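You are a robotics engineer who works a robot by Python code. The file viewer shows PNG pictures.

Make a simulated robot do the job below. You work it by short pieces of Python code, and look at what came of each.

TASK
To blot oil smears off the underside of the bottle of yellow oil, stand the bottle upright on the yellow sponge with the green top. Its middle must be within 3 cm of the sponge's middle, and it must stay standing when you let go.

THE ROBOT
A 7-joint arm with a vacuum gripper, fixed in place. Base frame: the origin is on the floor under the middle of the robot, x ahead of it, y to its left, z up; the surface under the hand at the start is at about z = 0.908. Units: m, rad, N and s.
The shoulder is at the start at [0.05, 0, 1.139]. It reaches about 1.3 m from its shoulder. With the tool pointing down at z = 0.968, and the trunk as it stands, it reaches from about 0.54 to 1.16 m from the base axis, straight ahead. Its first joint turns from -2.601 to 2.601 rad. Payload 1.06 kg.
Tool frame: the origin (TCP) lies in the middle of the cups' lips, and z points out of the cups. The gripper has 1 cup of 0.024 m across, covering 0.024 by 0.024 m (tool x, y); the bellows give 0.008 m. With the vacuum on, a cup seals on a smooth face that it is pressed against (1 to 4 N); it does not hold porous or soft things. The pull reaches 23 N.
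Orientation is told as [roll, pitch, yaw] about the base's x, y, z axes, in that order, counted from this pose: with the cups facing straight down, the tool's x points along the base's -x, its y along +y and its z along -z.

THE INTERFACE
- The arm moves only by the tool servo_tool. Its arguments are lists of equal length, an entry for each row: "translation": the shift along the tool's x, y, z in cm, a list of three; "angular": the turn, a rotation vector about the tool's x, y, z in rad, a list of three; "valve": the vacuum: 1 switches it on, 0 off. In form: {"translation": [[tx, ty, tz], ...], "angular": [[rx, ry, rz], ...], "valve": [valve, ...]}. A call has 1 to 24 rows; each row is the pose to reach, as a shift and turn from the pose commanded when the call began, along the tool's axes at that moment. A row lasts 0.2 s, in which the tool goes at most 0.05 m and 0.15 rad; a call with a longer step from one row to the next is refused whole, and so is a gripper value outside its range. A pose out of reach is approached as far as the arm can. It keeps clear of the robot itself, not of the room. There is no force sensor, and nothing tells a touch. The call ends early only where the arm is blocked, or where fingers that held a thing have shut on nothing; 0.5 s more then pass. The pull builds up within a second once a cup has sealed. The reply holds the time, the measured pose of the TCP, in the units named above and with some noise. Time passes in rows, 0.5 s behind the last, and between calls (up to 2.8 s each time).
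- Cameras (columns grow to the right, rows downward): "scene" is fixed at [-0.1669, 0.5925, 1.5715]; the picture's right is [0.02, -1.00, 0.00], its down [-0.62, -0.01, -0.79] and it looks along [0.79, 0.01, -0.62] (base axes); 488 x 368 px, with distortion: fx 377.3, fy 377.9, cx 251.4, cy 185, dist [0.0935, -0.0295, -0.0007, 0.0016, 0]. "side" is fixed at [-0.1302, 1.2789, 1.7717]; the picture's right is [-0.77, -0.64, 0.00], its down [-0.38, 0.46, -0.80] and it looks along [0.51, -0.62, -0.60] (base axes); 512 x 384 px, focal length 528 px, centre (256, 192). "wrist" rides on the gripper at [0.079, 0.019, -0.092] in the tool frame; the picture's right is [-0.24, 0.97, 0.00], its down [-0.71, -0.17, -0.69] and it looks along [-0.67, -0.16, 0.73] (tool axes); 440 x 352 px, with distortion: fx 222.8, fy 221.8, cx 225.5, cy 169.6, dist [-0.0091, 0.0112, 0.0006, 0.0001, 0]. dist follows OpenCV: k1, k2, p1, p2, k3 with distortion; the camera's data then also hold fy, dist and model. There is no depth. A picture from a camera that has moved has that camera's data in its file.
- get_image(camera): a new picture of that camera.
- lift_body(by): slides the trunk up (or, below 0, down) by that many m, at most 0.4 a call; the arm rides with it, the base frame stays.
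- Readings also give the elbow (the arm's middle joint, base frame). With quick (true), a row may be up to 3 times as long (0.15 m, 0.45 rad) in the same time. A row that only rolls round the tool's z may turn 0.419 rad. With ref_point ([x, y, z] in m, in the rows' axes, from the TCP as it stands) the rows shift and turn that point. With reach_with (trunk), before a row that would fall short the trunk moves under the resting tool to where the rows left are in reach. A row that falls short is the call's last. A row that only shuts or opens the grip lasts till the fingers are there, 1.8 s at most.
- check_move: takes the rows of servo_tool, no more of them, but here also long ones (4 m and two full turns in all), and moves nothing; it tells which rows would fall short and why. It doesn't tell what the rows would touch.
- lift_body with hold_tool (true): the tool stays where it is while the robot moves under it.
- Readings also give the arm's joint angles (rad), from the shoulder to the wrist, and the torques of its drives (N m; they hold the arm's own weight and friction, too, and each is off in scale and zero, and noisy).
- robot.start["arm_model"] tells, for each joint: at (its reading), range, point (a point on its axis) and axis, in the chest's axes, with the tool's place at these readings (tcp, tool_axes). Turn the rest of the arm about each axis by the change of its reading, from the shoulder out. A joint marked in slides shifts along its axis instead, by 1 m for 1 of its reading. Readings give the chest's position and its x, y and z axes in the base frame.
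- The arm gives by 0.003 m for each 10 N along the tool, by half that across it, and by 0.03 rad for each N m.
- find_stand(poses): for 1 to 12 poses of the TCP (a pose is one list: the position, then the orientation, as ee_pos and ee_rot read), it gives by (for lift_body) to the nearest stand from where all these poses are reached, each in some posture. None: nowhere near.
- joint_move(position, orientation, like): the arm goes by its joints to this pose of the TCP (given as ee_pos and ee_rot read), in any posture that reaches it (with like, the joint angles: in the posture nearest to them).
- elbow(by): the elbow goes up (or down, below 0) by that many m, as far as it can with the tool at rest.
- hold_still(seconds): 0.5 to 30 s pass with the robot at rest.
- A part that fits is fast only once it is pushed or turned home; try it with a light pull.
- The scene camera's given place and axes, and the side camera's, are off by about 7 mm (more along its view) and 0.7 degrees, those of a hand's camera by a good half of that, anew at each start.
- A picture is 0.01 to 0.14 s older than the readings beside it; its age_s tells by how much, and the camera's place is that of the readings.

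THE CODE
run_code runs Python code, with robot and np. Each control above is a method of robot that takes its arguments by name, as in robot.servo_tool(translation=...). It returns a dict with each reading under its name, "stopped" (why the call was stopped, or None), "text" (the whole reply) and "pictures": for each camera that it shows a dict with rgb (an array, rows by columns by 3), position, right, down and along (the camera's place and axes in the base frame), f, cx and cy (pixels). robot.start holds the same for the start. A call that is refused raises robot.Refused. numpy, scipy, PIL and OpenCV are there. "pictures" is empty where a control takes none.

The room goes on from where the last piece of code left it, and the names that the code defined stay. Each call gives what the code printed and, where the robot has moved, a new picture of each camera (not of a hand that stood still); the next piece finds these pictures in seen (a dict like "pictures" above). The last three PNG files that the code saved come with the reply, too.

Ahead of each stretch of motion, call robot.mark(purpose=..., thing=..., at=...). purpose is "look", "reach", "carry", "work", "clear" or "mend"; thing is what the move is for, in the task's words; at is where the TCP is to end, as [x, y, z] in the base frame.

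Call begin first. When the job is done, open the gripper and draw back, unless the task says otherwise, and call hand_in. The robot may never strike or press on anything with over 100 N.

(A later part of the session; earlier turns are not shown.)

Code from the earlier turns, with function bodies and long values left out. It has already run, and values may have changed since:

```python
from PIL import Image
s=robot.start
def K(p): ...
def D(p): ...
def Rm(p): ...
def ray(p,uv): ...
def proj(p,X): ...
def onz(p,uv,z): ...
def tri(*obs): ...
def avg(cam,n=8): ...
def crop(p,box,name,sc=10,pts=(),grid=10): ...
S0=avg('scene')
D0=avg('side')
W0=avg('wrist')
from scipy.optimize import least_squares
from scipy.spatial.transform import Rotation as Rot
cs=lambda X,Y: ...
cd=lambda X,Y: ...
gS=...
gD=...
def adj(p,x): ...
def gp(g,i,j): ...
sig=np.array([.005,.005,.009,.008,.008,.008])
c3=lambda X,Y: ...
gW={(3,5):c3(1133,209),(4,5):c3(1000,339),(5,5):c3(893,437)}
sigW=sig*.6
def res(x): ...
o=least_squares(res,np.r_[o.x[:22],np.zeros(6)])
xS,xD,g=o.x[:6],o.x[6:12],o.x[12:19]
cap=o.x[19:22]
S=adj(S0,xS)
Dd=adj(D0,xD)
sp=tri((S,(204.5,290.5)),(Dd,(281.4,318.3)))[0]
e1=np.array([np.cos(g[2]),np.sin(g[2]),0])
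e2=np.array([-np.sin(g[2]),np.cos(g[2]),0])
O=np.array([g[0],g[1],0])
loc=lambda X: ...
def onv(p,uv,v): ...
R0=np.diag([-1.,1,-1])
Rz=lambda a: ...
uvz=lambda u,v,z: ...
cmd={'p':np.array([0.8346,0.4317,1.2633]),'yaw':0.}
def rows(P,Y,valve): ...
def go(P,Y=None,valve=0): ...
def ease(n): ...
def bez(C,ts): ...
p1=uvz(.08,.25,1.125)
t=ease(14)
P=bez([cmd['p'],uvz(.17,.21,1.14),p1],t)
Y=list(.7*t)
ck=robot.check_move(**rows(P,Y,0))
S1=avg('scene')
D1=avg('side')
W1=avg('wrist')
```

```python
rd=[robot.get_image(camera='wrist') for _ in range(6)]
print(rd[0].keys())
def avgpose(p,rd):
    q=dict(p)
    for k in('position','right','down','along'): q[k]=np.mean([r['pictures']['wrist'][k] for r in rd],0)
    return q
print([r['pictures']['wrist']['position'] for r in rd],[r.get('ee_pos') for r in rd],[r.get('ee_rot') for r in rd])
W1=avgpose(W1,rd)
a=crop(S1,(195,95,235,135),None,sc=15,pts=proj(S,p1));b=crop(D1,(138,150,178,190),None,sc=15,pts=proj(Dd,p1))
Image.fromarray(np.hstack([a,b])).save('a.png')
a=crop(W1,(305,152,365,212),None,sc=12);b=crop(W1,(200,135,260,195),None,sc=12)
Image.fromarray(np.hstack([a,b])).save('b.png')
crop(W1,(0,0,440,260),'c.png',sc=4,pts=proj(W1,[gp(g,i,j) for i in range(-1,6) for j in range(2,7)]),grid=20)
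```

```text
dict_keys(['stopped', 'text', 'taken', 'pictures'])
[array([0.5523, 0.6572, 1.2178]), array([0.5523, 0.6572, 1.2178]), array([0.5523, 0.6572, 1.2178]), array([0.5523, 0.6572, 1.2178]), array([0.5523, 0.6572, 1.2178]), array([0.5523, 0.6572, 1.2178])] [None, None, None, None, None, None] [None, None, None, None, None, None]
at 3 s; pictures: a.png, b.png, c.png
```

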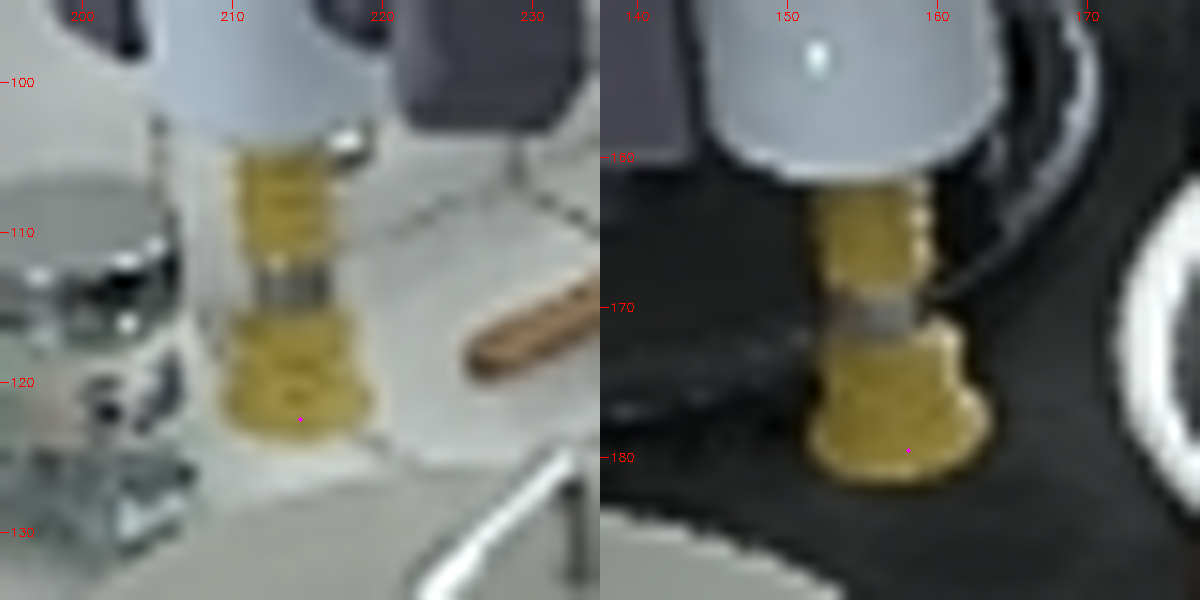

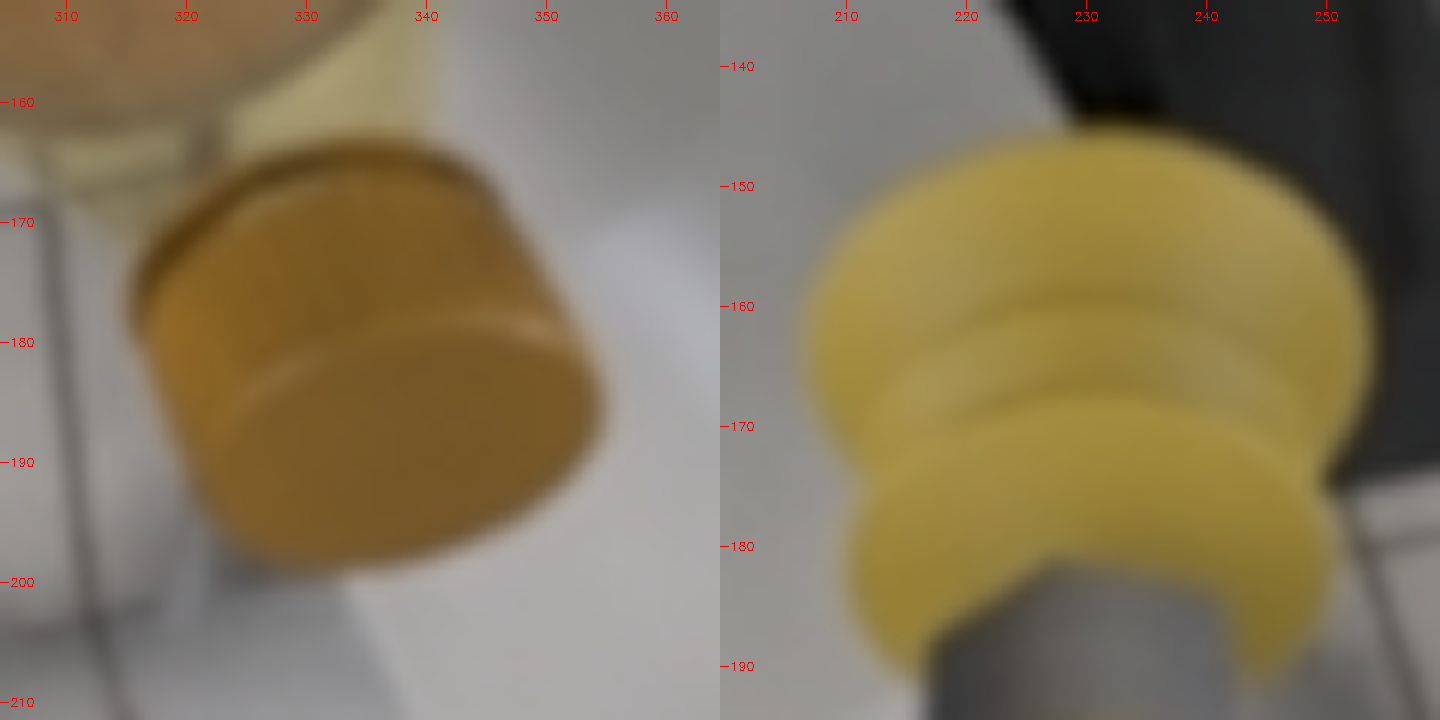

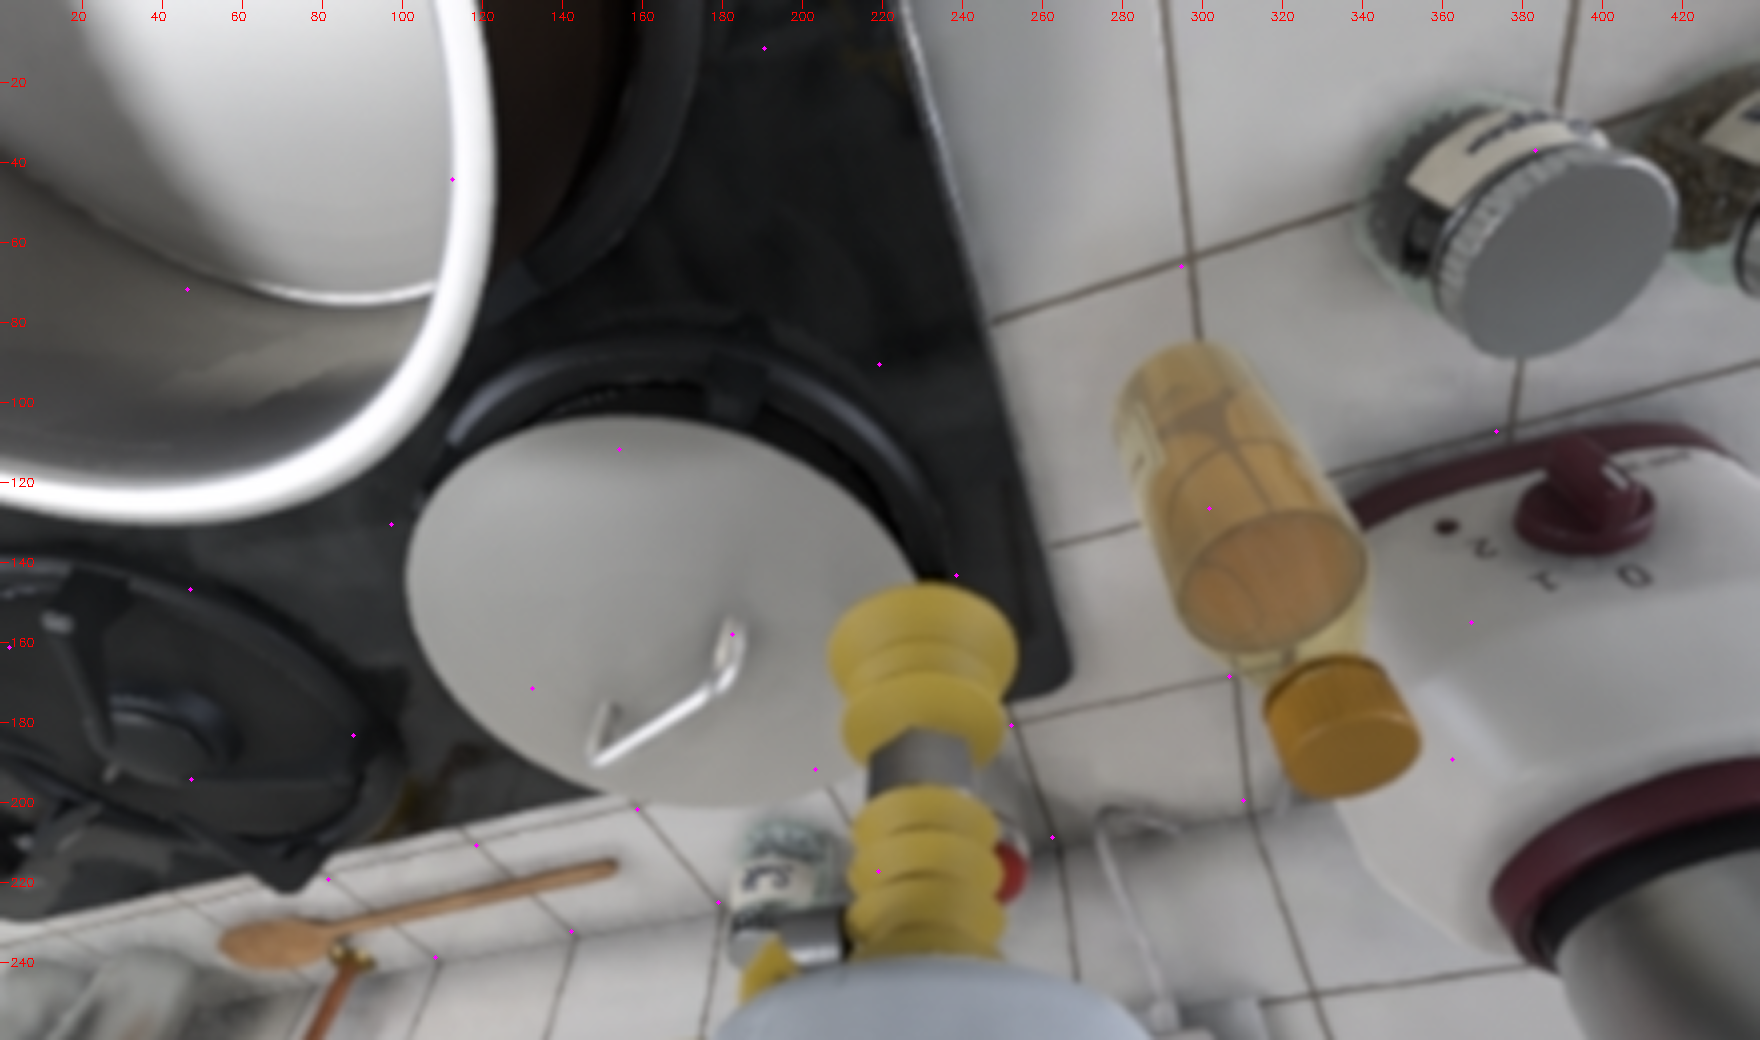

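```python
def toolR(rot): return Rot.from_euler('xyz',rot).as_matrix()@R0
Ws=s['pictures']['wrist'];Rt=toolR(s['ee_rot'])
tcp_c=Rm(Ws)@(np.array(s['ee_pos'])-Ws['position']);Rct=Rm(Ws)@Rt
def tool_of(W): return W['position']+Rm(W).T@tcp_c, Rm(W).T@Rct
for W in(W0,W1):
    a,b=tool_of(W);print(a,Rot.from_matrix(b@R0).as_euler('xyz'))
c4=lambda X,Y:((X+.5)/4-.5,(Y+.5)/4-.5)
gW1={(0,3):c4(1192,257),(-1,4):c4(1514,421),(0,5):c4(1236,674),(1,5):c4(1013,721),(3,5):c4(632,803),(4,5):c4(468,836)}
cc=lambda X,Y:(305+(X+.5)/12-.5,152+(Y+.5)/12-.5)
capW1=[cc(*q) for q in[(605,410),(570,480),(500,533),(420,563),(330,576),(250,555),(215,480),(260,395),(350,340),(450,318),(540,328)]]
cu=lambda X,Y:(200+(X-720+.5)/12-.5,135+(Y+.5)/12-.5)
lip=[cu(*q) for q in[(830,440),(803,345),(840,250),(930,175),(1030,135),(1110,124),(1200,136),(1290,185),(1355,260),(1374,340),(1355,430)]]
T0,T1=tool_of(W0)[0],tool_of(W1)[0]
def res(x):
    S=adj(S0,x[:6]);Dd=adj(D0,x[6:12]);g=x[12:19];cap=x[19:22];W=adj(W0,x[22:28]);Wb=adj(W1,x[22:28]);rc,rl=x[28:30]
    r=[x[:6]/sig,x[6:12]/sig,x[22:28]/sigW,[(g[5]-.908)/.006,g[6]/.001,(rc-.0146)/.0005,(rl-.0124)/.0006]]
    for k,v in gS.items(): r.append((proj(S,gp(g,*k))[0]-v)/.4)
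    for k,v in gD.items(): r.append((proj(Dd,gp(g,*k))[0]-v)/.4)
    for k,v in gW.items(): r.append((proj(W,gp(g,*k))[0]-v)/.8)
    for k,v in gW1.items(): r.append((proj(Wb,gp(g,*k))[0]-v)/.6)
    r+= [(proj(S,T0)[0]-(321.1,33.3))/.5,(proj(Dd,T0)[0]-(174.6,56.6))/.5]
    r+= [(proj(S,T1)[0]-(214.4,121.7))/.4,(proj(Dd,T1)[0]-(157.4,178.3))/.4]
    r+= [(proj(S,cap)[0]-(167.6,133.3))/.4,(proj(Dd,cap)[0]-(108.2,220))/.4]
    r.append([(np.linalg.norm(onz(Wb,q,cap[2])-cap)-rc)/.001 for q in capW1])
    r.append([(np.linalg.norm(onz(Wb,q,T1[2]+.0005)[:2]-T1[:2])-rl)/.0008 for q in lip])
    return np.concatenate(r)
o=least_squares(res,np.r_[o.x[:28],.0146,.012]);print(o.x.round(4),o.cost);print(o.fun.round(1))
print(np.sqrt(np.diag(np.linalg.inv(o.jac.T@o.jac))).round(4))
xS,xD,g,xW=o.x[:6],o.x[6:12],o.x[12:19],o.x[22:28];cap=o.x[19:22]
S=adj(S0,xS);Dd=adj(D0,xD)
sp=tri((S,(204.5,290.5)),(Dd,(281.4,318.3)))[0];print('sponge',sp,'cap',cap)
```

```text
[0.83479914 0.43140615 1.26301253] [-1.00000000e-03  1.00000000e-03  4.53196508e-17]
[0.62547975 0.69514617 1.12455362] [-6.31558454e-04 -2.21810168e-03  6.95479853e-01]
[-3.0000e-04 -5.0000e-04 -1.5200e-02  1.5400e-02  6.0000e-04  3.4000e-03
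 -9.0000e-04  1.1000e-03  2.5000e-03 -6.1000e-03 -3.3000e-03  4.0000e-04
  3.9000e-01  5.7420e-01 -7.8770e-01  1.0860e-01  1.0030e-01  9.0060e-01
  1.0000e-04  6.4720e-01  8.1850e-01  1.0762e+00 -1.0000e-03 -1.2000e-03
  6.3000e-03  3.0000e-03  8.0000e-04  8.0000e-03  1.4600e-02  1.2600e-02] 20.110912400206075
[-0.1 -0.1 -1.7  1.9  0.1  0.4 -0.2  0.2  0.3 -0.8 -0.4  0.  -0.3 -0.4
  1.2  0.6  0.2  1.7 -1.2  0.1 -0.1  0.3  1.4 -0.8  0.4  0.5 -0.2  0.9
 -0.6  0.1 -0.4 -0.2 -0.3 -0.4  0.5 -0.9  0.2 -0.7 -0.4 -0.2 -0.1  0.9
 -0.3  0.4 -0.5  0.2  0.  -0.8 -0.4  0.8  0.2  0.9  1.2 -1.  -0.6 -0.5
  0.4  0.4 -0.1  0.1  0.   0.4  0.1 -0.2 -0.2 -0.1  0.5  0.2 -0.7 -0.6
  0.3 -0.3 -0.1 -1.4 -0.7  1.5 -0.4 -0.6  0.1 -0.   0.4  0.3  0.6  1.4
 -0.   0.1 -0.5 -0.3  0.1 -0.2  0.   0.5  0.4  0.4 -0.3 -0.3 -0.4 -0.3
 -0.1  0.1  0.5  0.2 -0.7 -0.1  0.3  0.2  0.   0.4  0.1 -0.3 -0.4 -0.1
  0.3  0.4  0.  -0.1 -0.2  0.3]
[0.0029 0.003  0.0024 0.003  0.003  0.0021 0.0034 0.0033 0.0035 0.0028
 0.0028 0.0023 0.0011 0.0009 0.0022 0.0003 0.0004 0.0014 0.0005 0.0011
 0.0009 0.001  0.0005 0.0005 0.0014 0.0023 0.0029 0.0023 0.0003 0.0003]
sponge [0.28425322 0.6945154  0.92986697] cap [0.64722083 0.81845652 1.07624773]
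at 3 s; pictures: none, as the robot has not moved
```

```python
robot.mark(purpose='reach',thing='bottle of yellow oil',at=[float(x) for x in cap])
p2=cap+[0,0,.018]
P=bez([cmd['p'],cap+[0,0,.045],p2],ease(7))
r2=go(P,None,0)
S2=avg('scene');D2=avg('side');W2=avg('wrist')
T2=tool_of(W2)[0];print(T2)
th=np.linspace(0,2*np.pi,24,endpoint=False);circ=np.c_[np.cos(th),np.sin(th),0*th]
a=crop(S2,(148,108,188,148),None,sc=15,pts=proj(S,[T2,cap]));b=crop(D2,(88,193,128,233),None,sc=15,pts=proj(Dd,[T2,cap]))
Image.fromarray(np.hstack([a,b])).save('a.png')
Wc=adj(W2,xW)
crop(W2,(190,100,270,190),'b.png',sc=12,pts=proj(Wc,cap+.0146*circ))
```

```text
time_s: 5.0
ee_pos: [0.6456, 0.8184, 1.094]
ee_rot: [-0.002, -0.001, 0.693]
joint angles: [-0.941, 1.716, 0.255, 0.288, -0.002, -1.714, 0.246]
joint torques: [-0.37, 31.96, 4.85, 3.68, -0.1, -0.16, 0.04]
elbow: [0.5874, 0.7348, 1.2714]
joints allow a turn about the tool's z of: [2.618, -3.142]
trunk travel left (down, up): [-0.634, 0.076]
chest position: [0.0001, 0.0012, 1.1392]
chest axes: [[1.0, 0.0, 0.0], [0.0, 1.0, -0.0002], [0.0, 0.0002, 1.0]] 
stopped None cmd {'p': array([0.64722083, 0.81845652, 1.09424773]), 'yaw': np.float64(0.7)}
[0.64654236 0.81858248 1.09339094]
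at 5 s; pictures: scene, wrist, side, a.png, b.png
```

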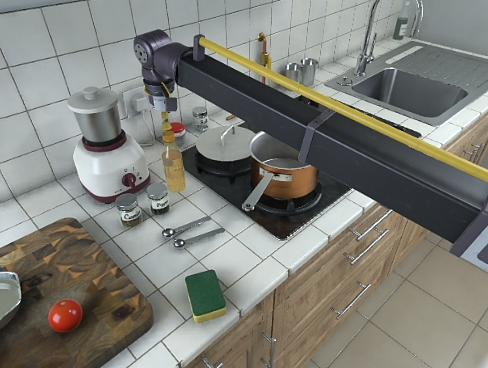

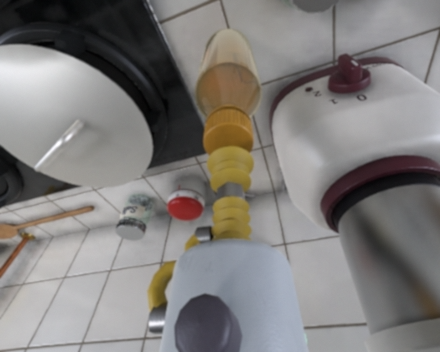

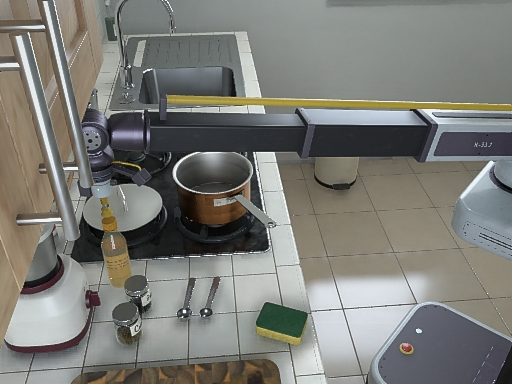

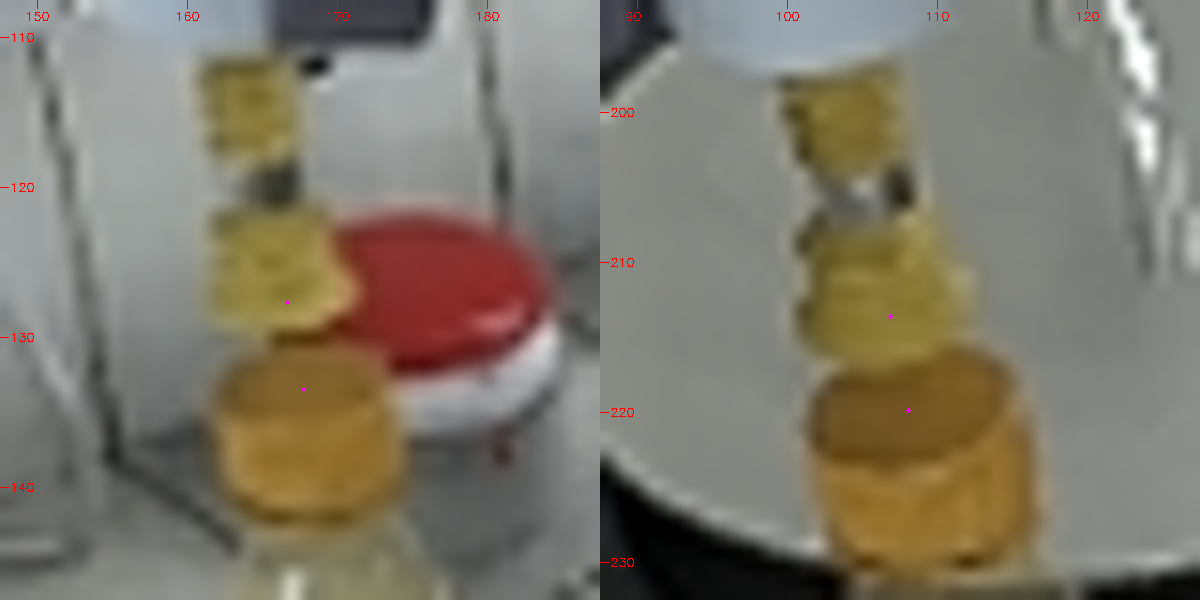

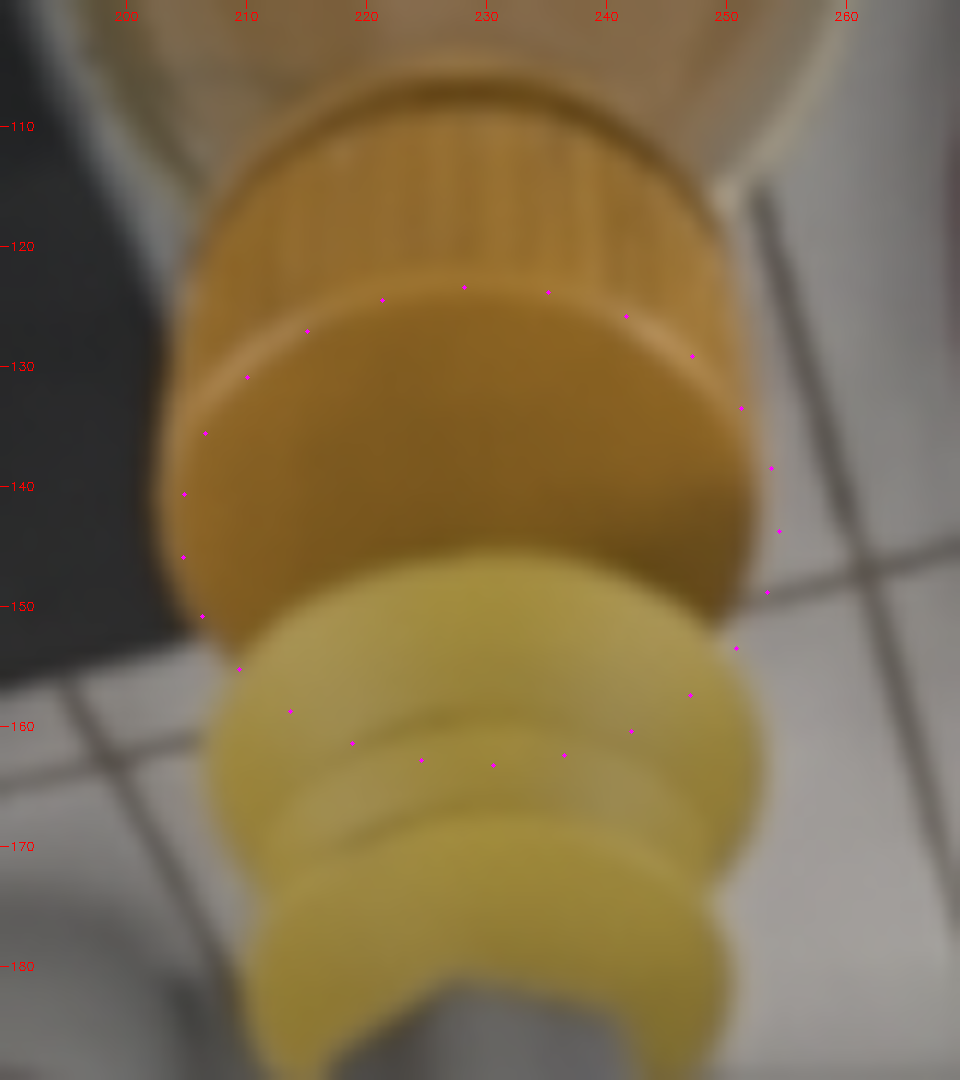

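```python
cw=lambda X,Y:(190+(X+.5)/12-.5,100+(Y+.5)/12-.5)
capW2=[cw(*q) for q in[(225,655),(175,590),(157,500),(185,415),(260,335),(360,288),(460,274),(560,285),(650,322),(725,390),(763,490),(752,590)]]
def rr(x):
    c=x[:3]
    return np.concatenate([[(np.linalg.norm(onz(Wc,q,c[2])-c)-x[3])/.0006 for q in capW2],[(x[3]-.0146)/.0004],
      (proj(S,c)[0]-proj(S,T2)[0]-(1.4,5.9))/.4,(proj(Dd,c)[0]-proj(Dd,T2)[0]-(1.6,6.3))/.4])
q=least_squares(rr,np.r_[cap,.0146]);print(q.x,q.x[:3]-T2,q.fun.round(1))
dcap=q.x[:3]-T2
```

```text
[0.64719203 0.81754142 1.07589254 0.01470628] [ 0.00064967 -0.00104106 -0.0174984 ] [-0.5  0.2  0.5  0.3  0.  -0.1 -0.2 -0.1  0.1  0.1 -0.   0.2  0.3  0.1
  0.1  0.  -0.2]
at 5 s; pictures: none, as the robot has not moved
```

```python
pa=cmd['p'].copy();p3=pa+dcap+[0,0,-.004]
robot.mark(purpose='reach',thing='bottle of yellow oil',at=[float(x) for x in p3])
P=[np.r_[p3[:2],p3[2]+h] for h in(.015,.008,.003,0,0)]
r3=go(P,None,[0,0,0,1,1])
S3=avg('scene');D3=avg('side');W3=avg('wrist')
T3=tool_of(W3)[0];print(T3)
a=crop(S3,(145,110,205,200),None);b=crop(D3,(85,200,145,290),None)
Image.fromarray(np.hstack([a,b])).save('a.png')
crop(W3,(180,110,280,220),'b.png',sc=9)
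```

```text
time_s: 6.1
ee_pos: [0.6473, 0.816, 1.0752]
ee_rot: [0.001, 0.0, 0.703]
joint angles: [-0.939, 1.696, 0.253, 0.286, -0.002, -1.695, 0.236]
joint torques: [-0.38, 4.46, 1.8, 0.89, -0.08, -0.18, 0.05]
elbow: [0.5887, 0.7379, 1.2527]
joints allow a turn about the tool's z of: [2.618, -3.142]
trunk travel left (down, up): [-0.634, 0.076]
chest position: [-0.0001, 0.0008, 1.1393]
chest axes: [[1.0, 0.0, 0.0001], [0.0, 1.0, 0.0001], [-0.0001, -0.0001, 1.0]] 
stopped None cmd {'p': array([0.6478705 , 0.81741546, 1.07274932]), 'yaw': np.float64(0.7)}
[0.64677806 0.81656135 1.07380796]
at 6 s; pictures: scene, wrist, side, a.png, b.png
```

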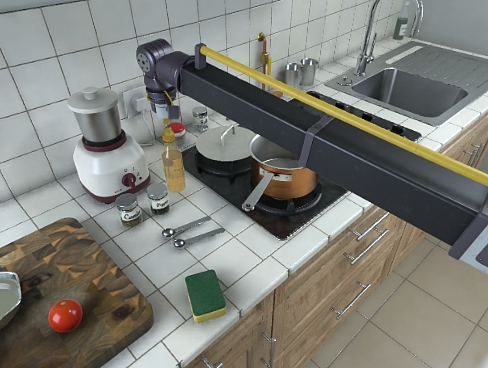

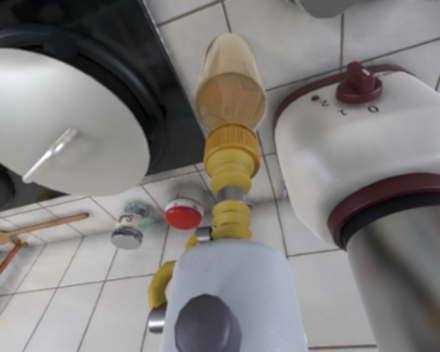

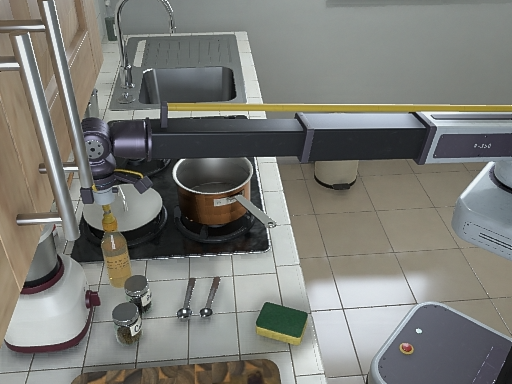

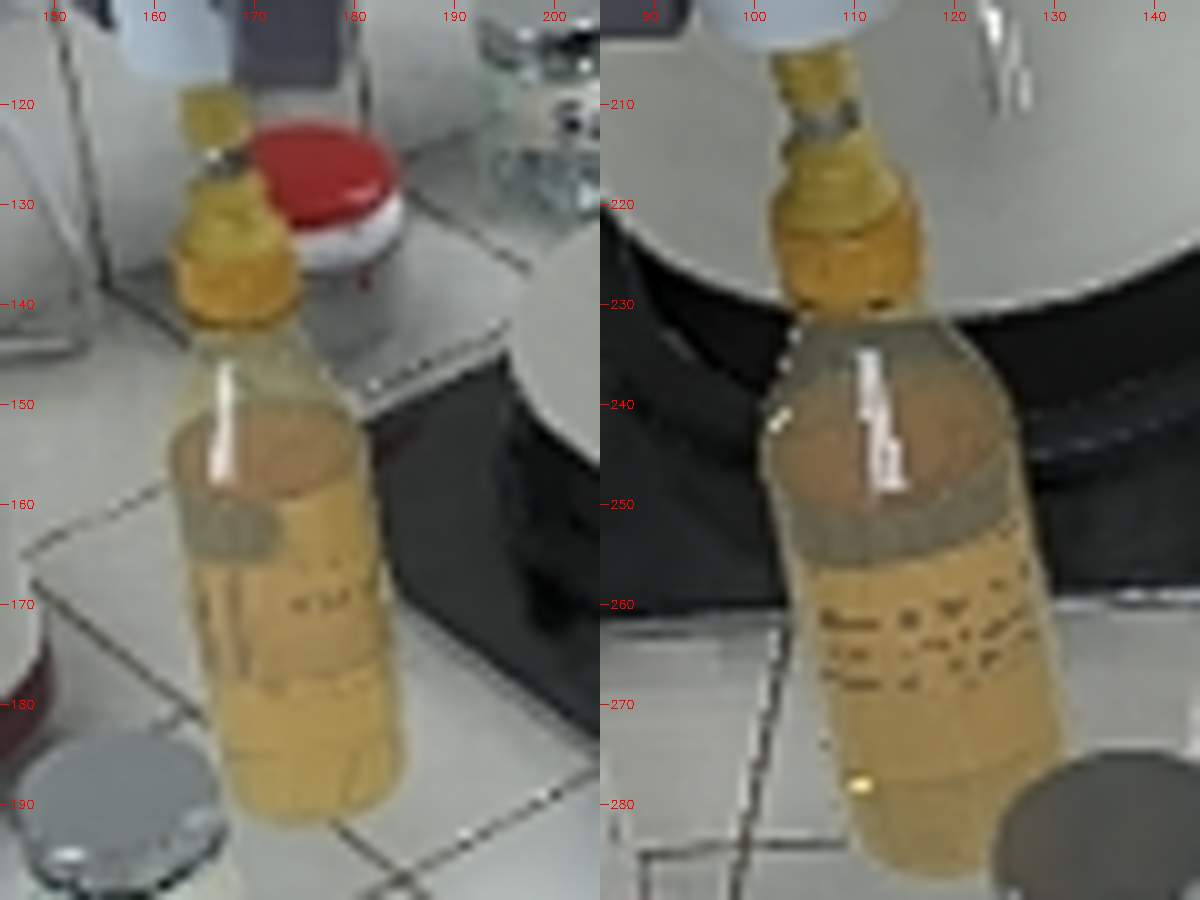

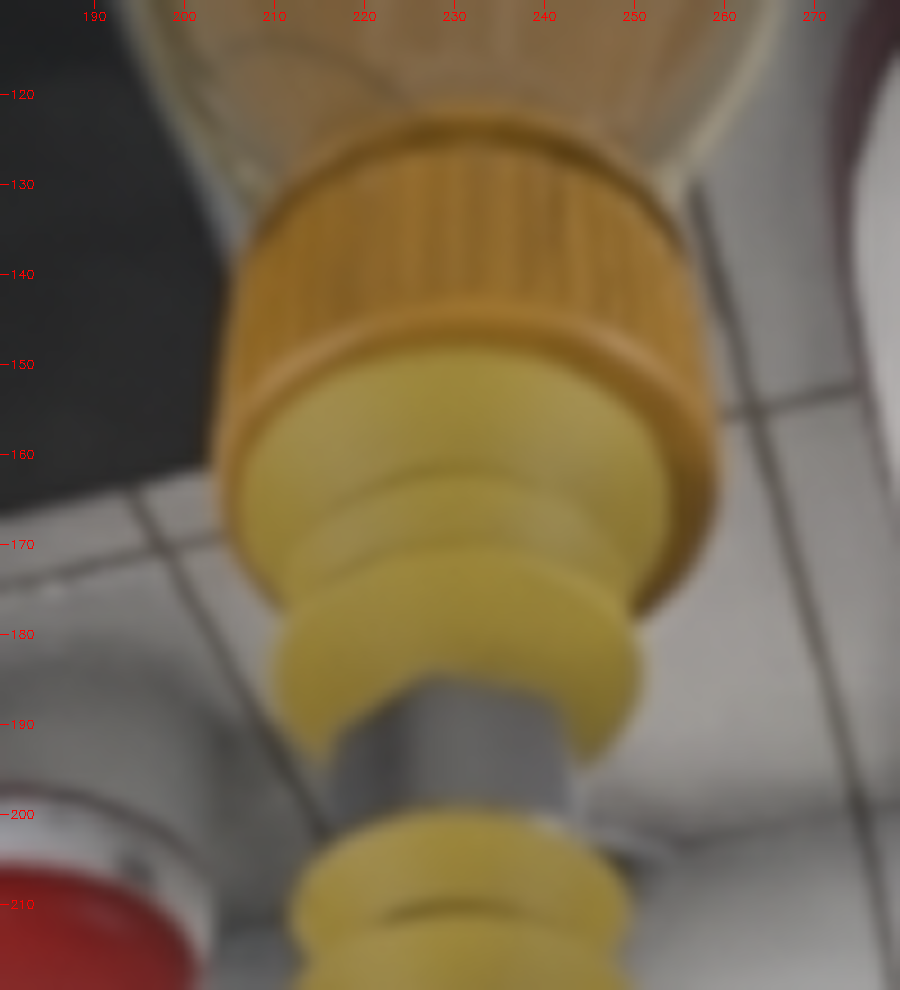

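```python
Hb=cap[2]-g[5]
robot.mark(purpose='carry',thing='bottle of yellow oil',at=[float(sp[0]),float(sp[1]),float(sp[2]+Hb)])
pa=cmd['p'].copy()
P=[pa]+list(bez([pa,pa+[0,0,.035],pa+[0,0,.048]-.008*e2],ease(6)))
r4=go(P,None,1)
S4=avg('scene');D4=avg('side');W4=avg('wrist')
T4=tool_of(W4)[0];print(T4)
a=crop(S4,(140,100,210,200),None,sc=8);b=crop(D4,(80,185,150,285),None,sc=8)
Image.fromarray(np.hstack([a,b])).save('a.png')
Image.fromarray(np.hstack([crop(W3,(180,20,280,220),None,sc=5),crop(W4,(180,20,280,220),None,sc=5)])).save('b.png')
```

```text
time_s: 8.0
ee_pos: [0.6412, 0.8117, 1.1201]
ee_rot: [-0.001, 0.0, 0.703]
joint angles: [-0.941, 1.744, 0.253, 0.286, -0.002, -1.742, 0.237]
joint torques: [-0.27, 10.3, 3.53, 2.39, -0.09, -0.17, 0.08]
elbow: [0.5807, 0.731, 1.294]
joints allow a turn about the tool's z of: [2.618, -3.142]
trunk travel left (down, up): [-0.634, 0.076]
chest position: [0.0002, 0.0012, 1.1392]
chest axes: [[1.0, 0.0, -0.0001], [0.0, 1.0, -0.0002], [0.0001, 0.0002, 1.0]] 
stopped None cmd {'p': array([0.64219326, 0.81177907, 1.12074932]), 'yaw': np.float64(0.7)}
[0.64155468 0.81280279 1.1203932 ]
at 8 s; pictures: scene, wrist, side, a.png, b.png
```

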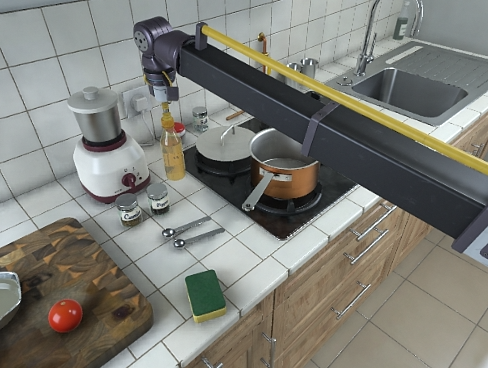

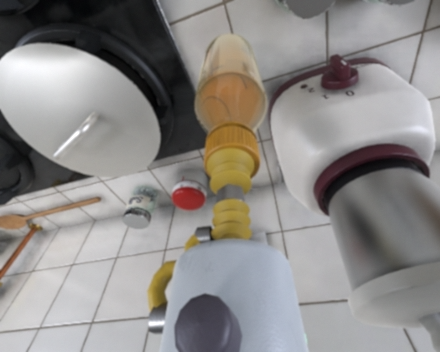

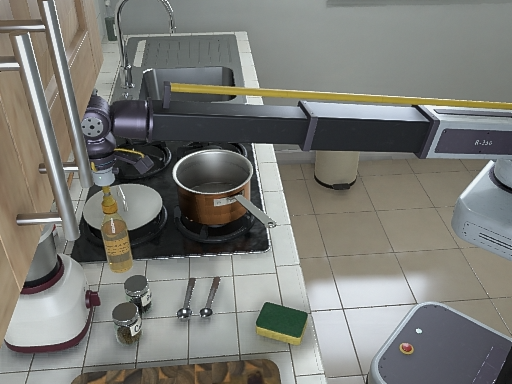

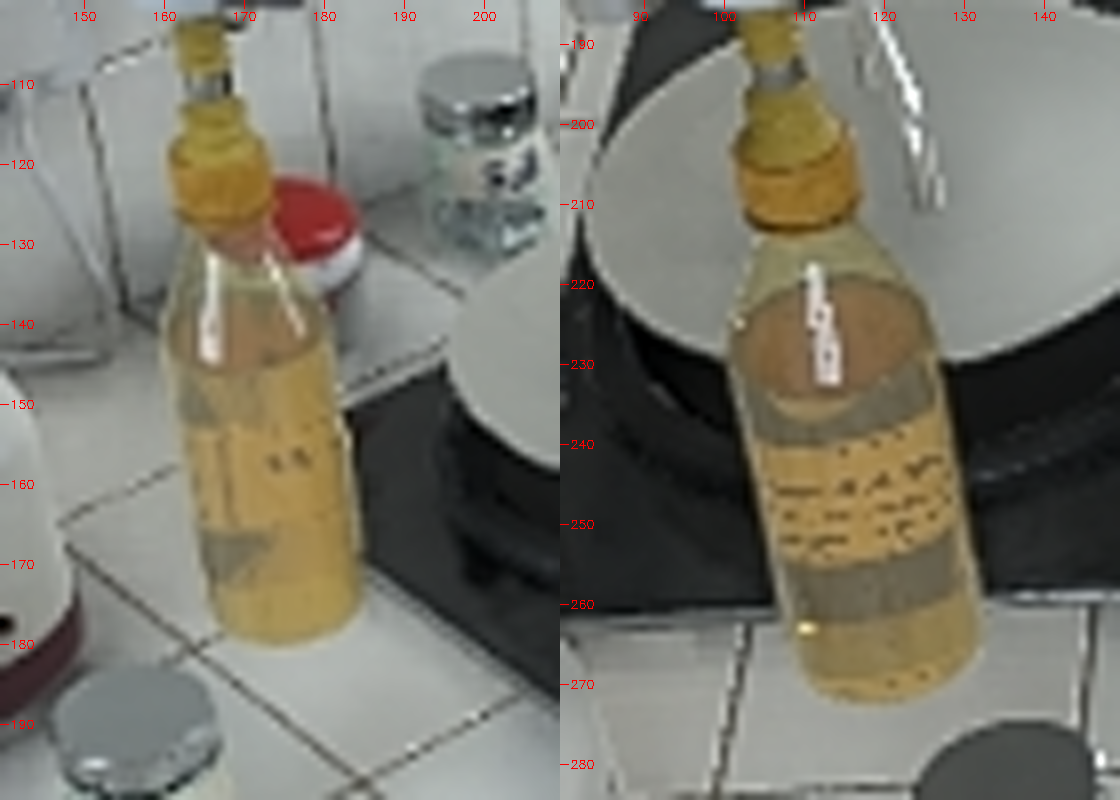

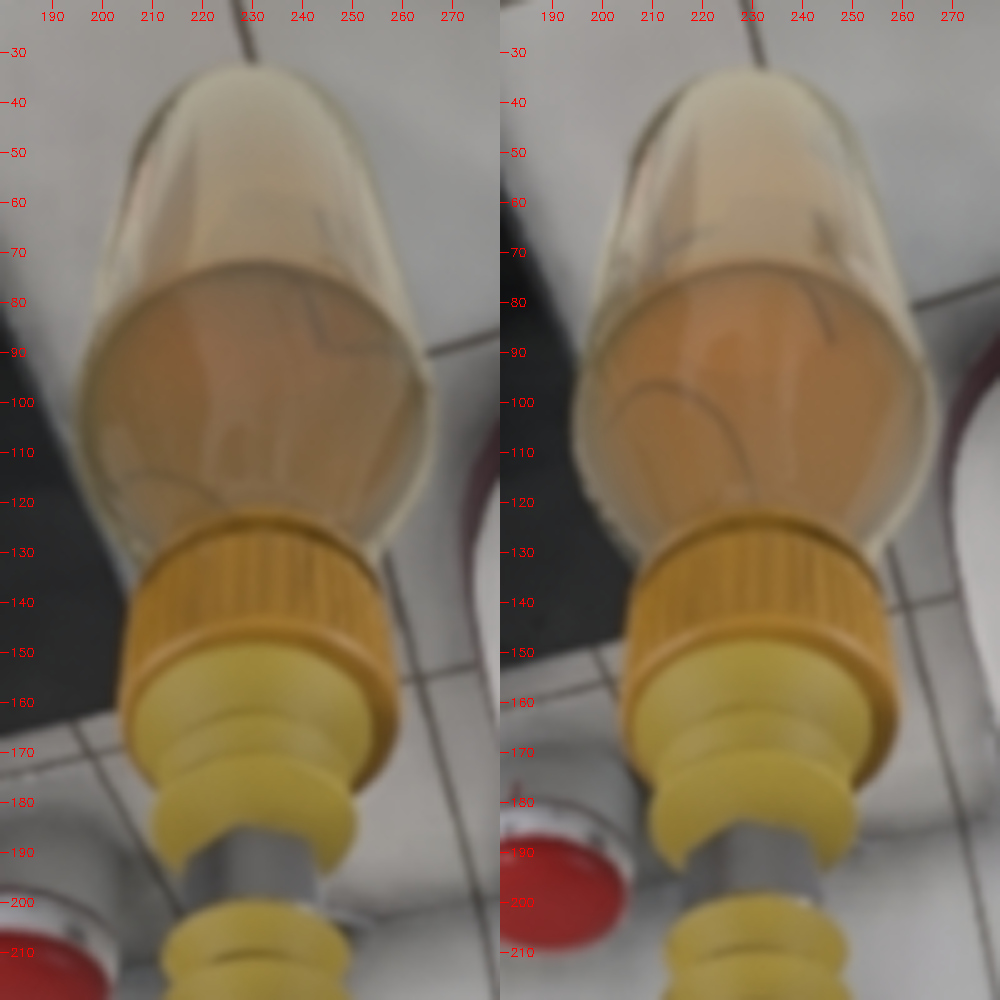

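```python
sS=lambda X,Y:(172+(X+.5)/10-.5,260+(Y+.5)/10-.5)
sD=lambda X,Y:(247+(X-700+.5)/10-.5,290+(Y+.5)/10-.5)
E=[(S,sS(165,158),'t'),(S,sS(370,100),'t'),(S,sS(440,140),'t'),(S,sS(530,400),'t'),
   (Dd,sD(930,125),'t'),(Dd,sD(1270,216),'t'),(Dd,sD(860,155),'t'),(Dd,sD(800,295),'t'),
   (S,sS(280,625),'b'),(S,sS(510,545),'b'),(Dd,sD(830,450),'b'),(Dd,sD(1180,553),'b'),
   (S,sS(280,555),'m'),(S,sS(510,484),'m'),(Dd,sD(830,371),'m'),(Dd,sD(1190,477),'m')]
def rb(x):
    c=x[:2];a=x[2];A=np.array([[np.cos(a),np.sin(a)],[-np.sin(a),np.cos(a)]]);r=[]
    for p,uv,k in E:
        z={'t':x[5],'b':g[5]+.001,'m':x[6]}[k];l=np.abs(A@(onz(p,uv,z)[:2]-c))-x[3:5]/2;r.append(l.max()*1000)
    return r
q=least_squares(rb,[sp[0],sp[1],.4,.095,.066,.93,.924]);print(q.x.round(4),np.round(q.fun,1));box=q.x
spc=np.array([box[0],box[1],box[5]]);hs=box[5]-g[5];print('sponge height',hs)
zset=p3[2]+hs
p5=np.array([spc[0],spc[1],zset+.02])
P=bez([cmd['p'],uvz(.012,.17,1.15),uvz(-.13,.15,1.15),p5],ease(18))
L=np.array([loc(p) for p in P]);print(L)
for n,c in dict(pepper=(-.075,.302),cumin=(-.15,.317),handle=(-.029,.019),handle2=(.05,.056),pot=(.215,.134)).items(): print(n,np.linalg.norm(L[:,:2]-c,axis=1).min())
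print(robot.check_move(**rows(P,[cmd['yaw']]*len(P),1))['text'])
```

```text
[0.2843 0.6944 0.3528 0.0935 0.0636 0.9314 0.9247] [-0.4 -0.  -0.5  0.2  0.2  0.1  0.4 -0.1  0.3 -1.3  0.   0.8  0.5  0.5
 -1.   0.2]
sponge height 0.030881256164065785
[[ 1.000e-02  3.410e-01  1.121e+00]
 [ 9.000e-03  3.320e-01  1.123e+00]
 [ 9.000e-03  3.160e-01  1.125e+00]
 [ 6.000e-03  2.970e-01  1.129e+00]
 [ 1.000e-03  2.730e-01  1.132e+00]
 [-8.000e-03  2.470e-01  1.136e+00]
 [-2.100e-02  2.210e-01  1.139e+00]
 [-3.800e-02  1.950e-01  1.142e+00]
 [-5.800e-02  1.700e-01  1.143e+00]
 [-8.000e-02  1.450e-01  1.143e+00]
 [-1.000e-01  1.220e-01  1.141e+00]
 [-1.190e-01  9.800e-02  1.139e+00]
 [-1.340e-01  7.500e-02  1.135e+00]
 [-1.440e-01  5.400e-02  1.132e+00]
 [-1.520e-01  3.600e-02  1.129e+00]
 [-1.560e-01  2.100e-02  1.126e+00]
 [-1.590e-01  1.200e-02  1.124e+00]
 [-1.590e-01  8.000e-03  1.124e+00]]
pepper 0.08115417426109392
cumin 0.1572768260107
handle 0.11900000000000001
handle2 0.15703502793962884
pot 0.24999599996799948
every row is in reach
at 8 s; pictures: scene, wrist, side
```

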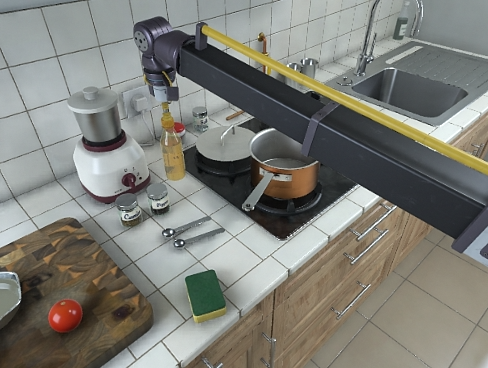

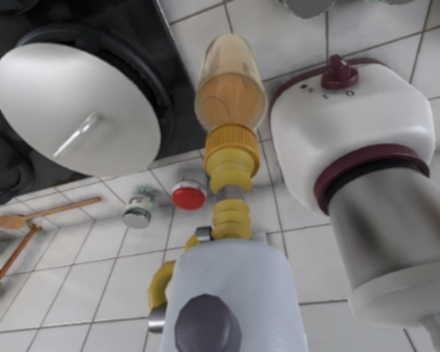

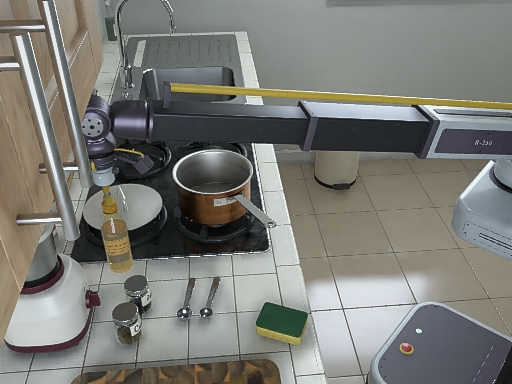

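```python
robot.mark(purpose='carry',thing='bottle of yellow oil',at=[float(spc[0]),float(spc[1]),float(zset)])
r5=go(P,None,1)
S5=avg('scene');D5=avg('side');W5=avg('wrist')
T5=tool_of(W5)[0];print(T5)
A=np.array([[np.cos(box[2]),np.sin(box[2]),0],[-np.sin(box[2]),np.cos(box[2]),0]])
cor=np.array([spc+A[0]*i*box[3]/2+A[1]*j*box[4]/2 for i in(-1,0,1) for j in(-1,0,1)])
bot=T5-[0,0,T3[2]-g[5]]
pts=np.vstack([cor,bot+.026*circ])
a=crop(S5,(150,190,250,330),None,sc=7,pts=proj(S,pts));b=crop(D5,(232,220,332,360),None,sc=7,pts=proj(Dd,pts))
Image.fromarray(np.hstack([a,b])).save('a.png')
crop(W5,(150,0,310,220),'b.png',sc=5,pts=proj(adj(W5,xW),pts))
```

```text
time_s: 11.9
ee_pos: [0.2848, 0.6926, 1.1229]
ee_rot: [-0.001, 0.0, 0.703]
joint angles: [-1.246, 1.808, 0.122, 0.15, -0.002, -1.806, 0.541]
joint torques: [-0.22, 6.65, 4.89, 2.6, -0.06, -0.07, 0.0]
elbow: [0.254, 0.601, 1.2959]
joints allow a turn about the tool's z of: [2.443, -3.491]
trunk travel left (down, up): [-0.634, 0.076]
chest position: [0.0002, 0.0011, 1.1392]
chest axes: [[1.0, 0.0, -0.0001], [0.0, 1.0, -0.0002], [0.0001, 0.0002, 1.0]] 
stopped None cmd {'p': array([0.28434679, 0.69435785, 1.12363058]), 'yaw': np.float64(0.7)}
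[0.28327705 0.69492709 1.12145963]
at 12 s; pictures: scene, wrist, side, a.png, b.png
```

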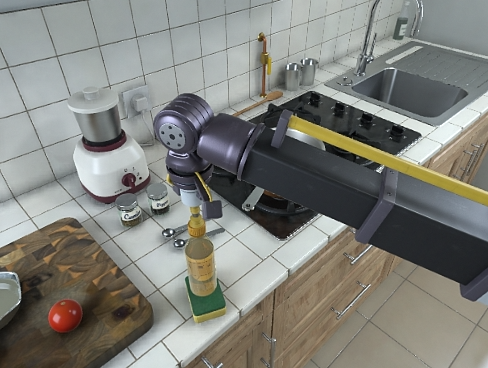

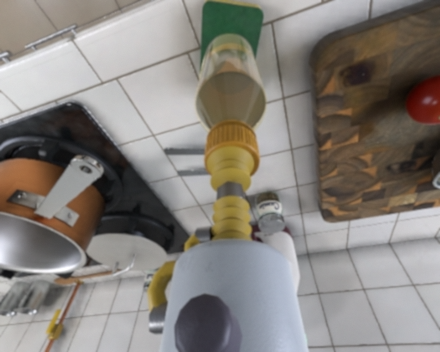

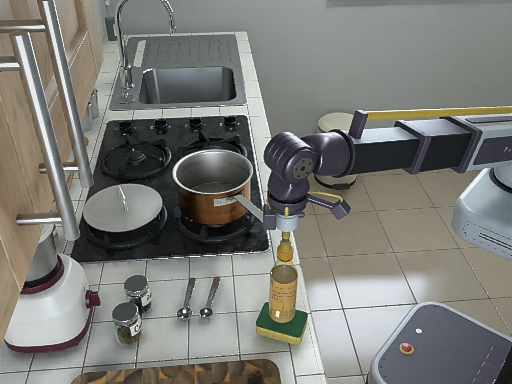

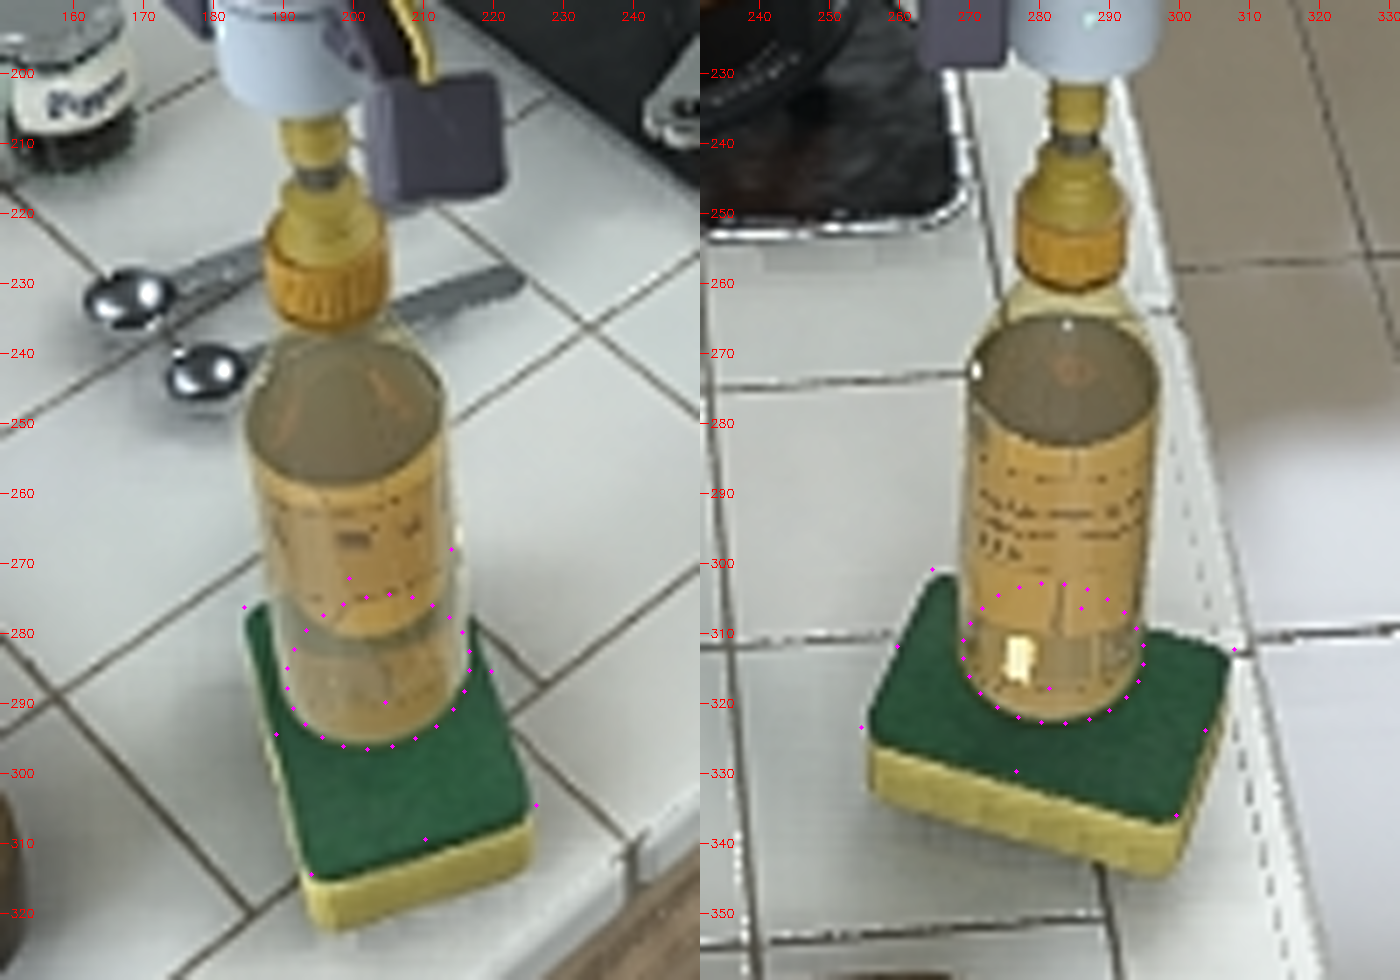

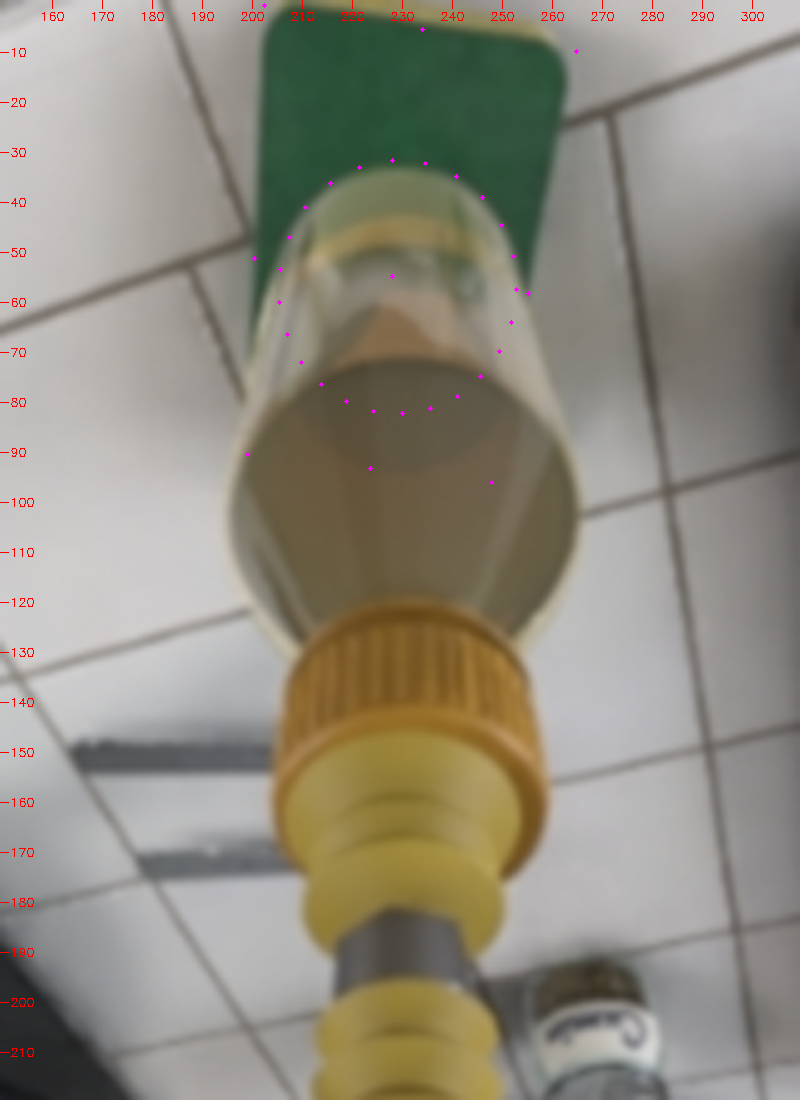

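```python
pa=cmd['p'].copy();p6=pa+[0,0,-.018]
robot.mark(purpose='carry',thing='bottle of yellow oil',at=[float(x) for x in p6])
r6=go([pa+(p6-pa)*t for t in(.2,.5,.75,.92,1)],None,1)
S6=avg('scene');D6=avg('side');W6=avg('wrist')
T6=tool_of(W6)[0];print(T6)
pts=np.vstack([cor,spc+.025*circ])
a=crop(S6,(150,190,250,330),None,sc=7,pts=proj(S,pts));b=crop(D6,(232,220,332,360),None,sc=7,pts=proj(Dd,pts))
Image.fromarray(np.hstack([a,b])).save('a.png')
Image.fromarray(np.hstack([crop(W,(180,0,280,220),None,sc=5) for W in(W5,W6)])).save('b.png')
```

```text
time_s: 13.1
ee_pos: [0.2828, 0.6947, 1.1071]
ee_rot: [0.001, 0.0, 0.703]
joint angles: [-1.246, 1.787, 0.12, 0.15, -0.002, -1.785, 0.543]
joint torques: [0.03, 3.55, 2.48, 0.57, -0.28, -0.08, 0.06]
elbow: [0.2528, 0.6014, 1.2791]
joints allow a turn about the tool's z of: [2.443, -3.491]
trunk travel left (down, up): [-0.634, 0.076]
chest position: [-0.0, 0.0008, 1.1393]
chest axes: [[1.0, 0.0, 0.0001], [0.0, 1.0, 0.0001], [-0.0001, -0.0001, 1.0]] 
stopped None cmd {'p': array([0.28434679, 0.69435785, 1.10563058]), 'yaw': np.float64(0.7)}
[0.28215789 0.6957176  1.10716292]
at 13 s; pictures: scene, wrist, side, a.png, b.png
```

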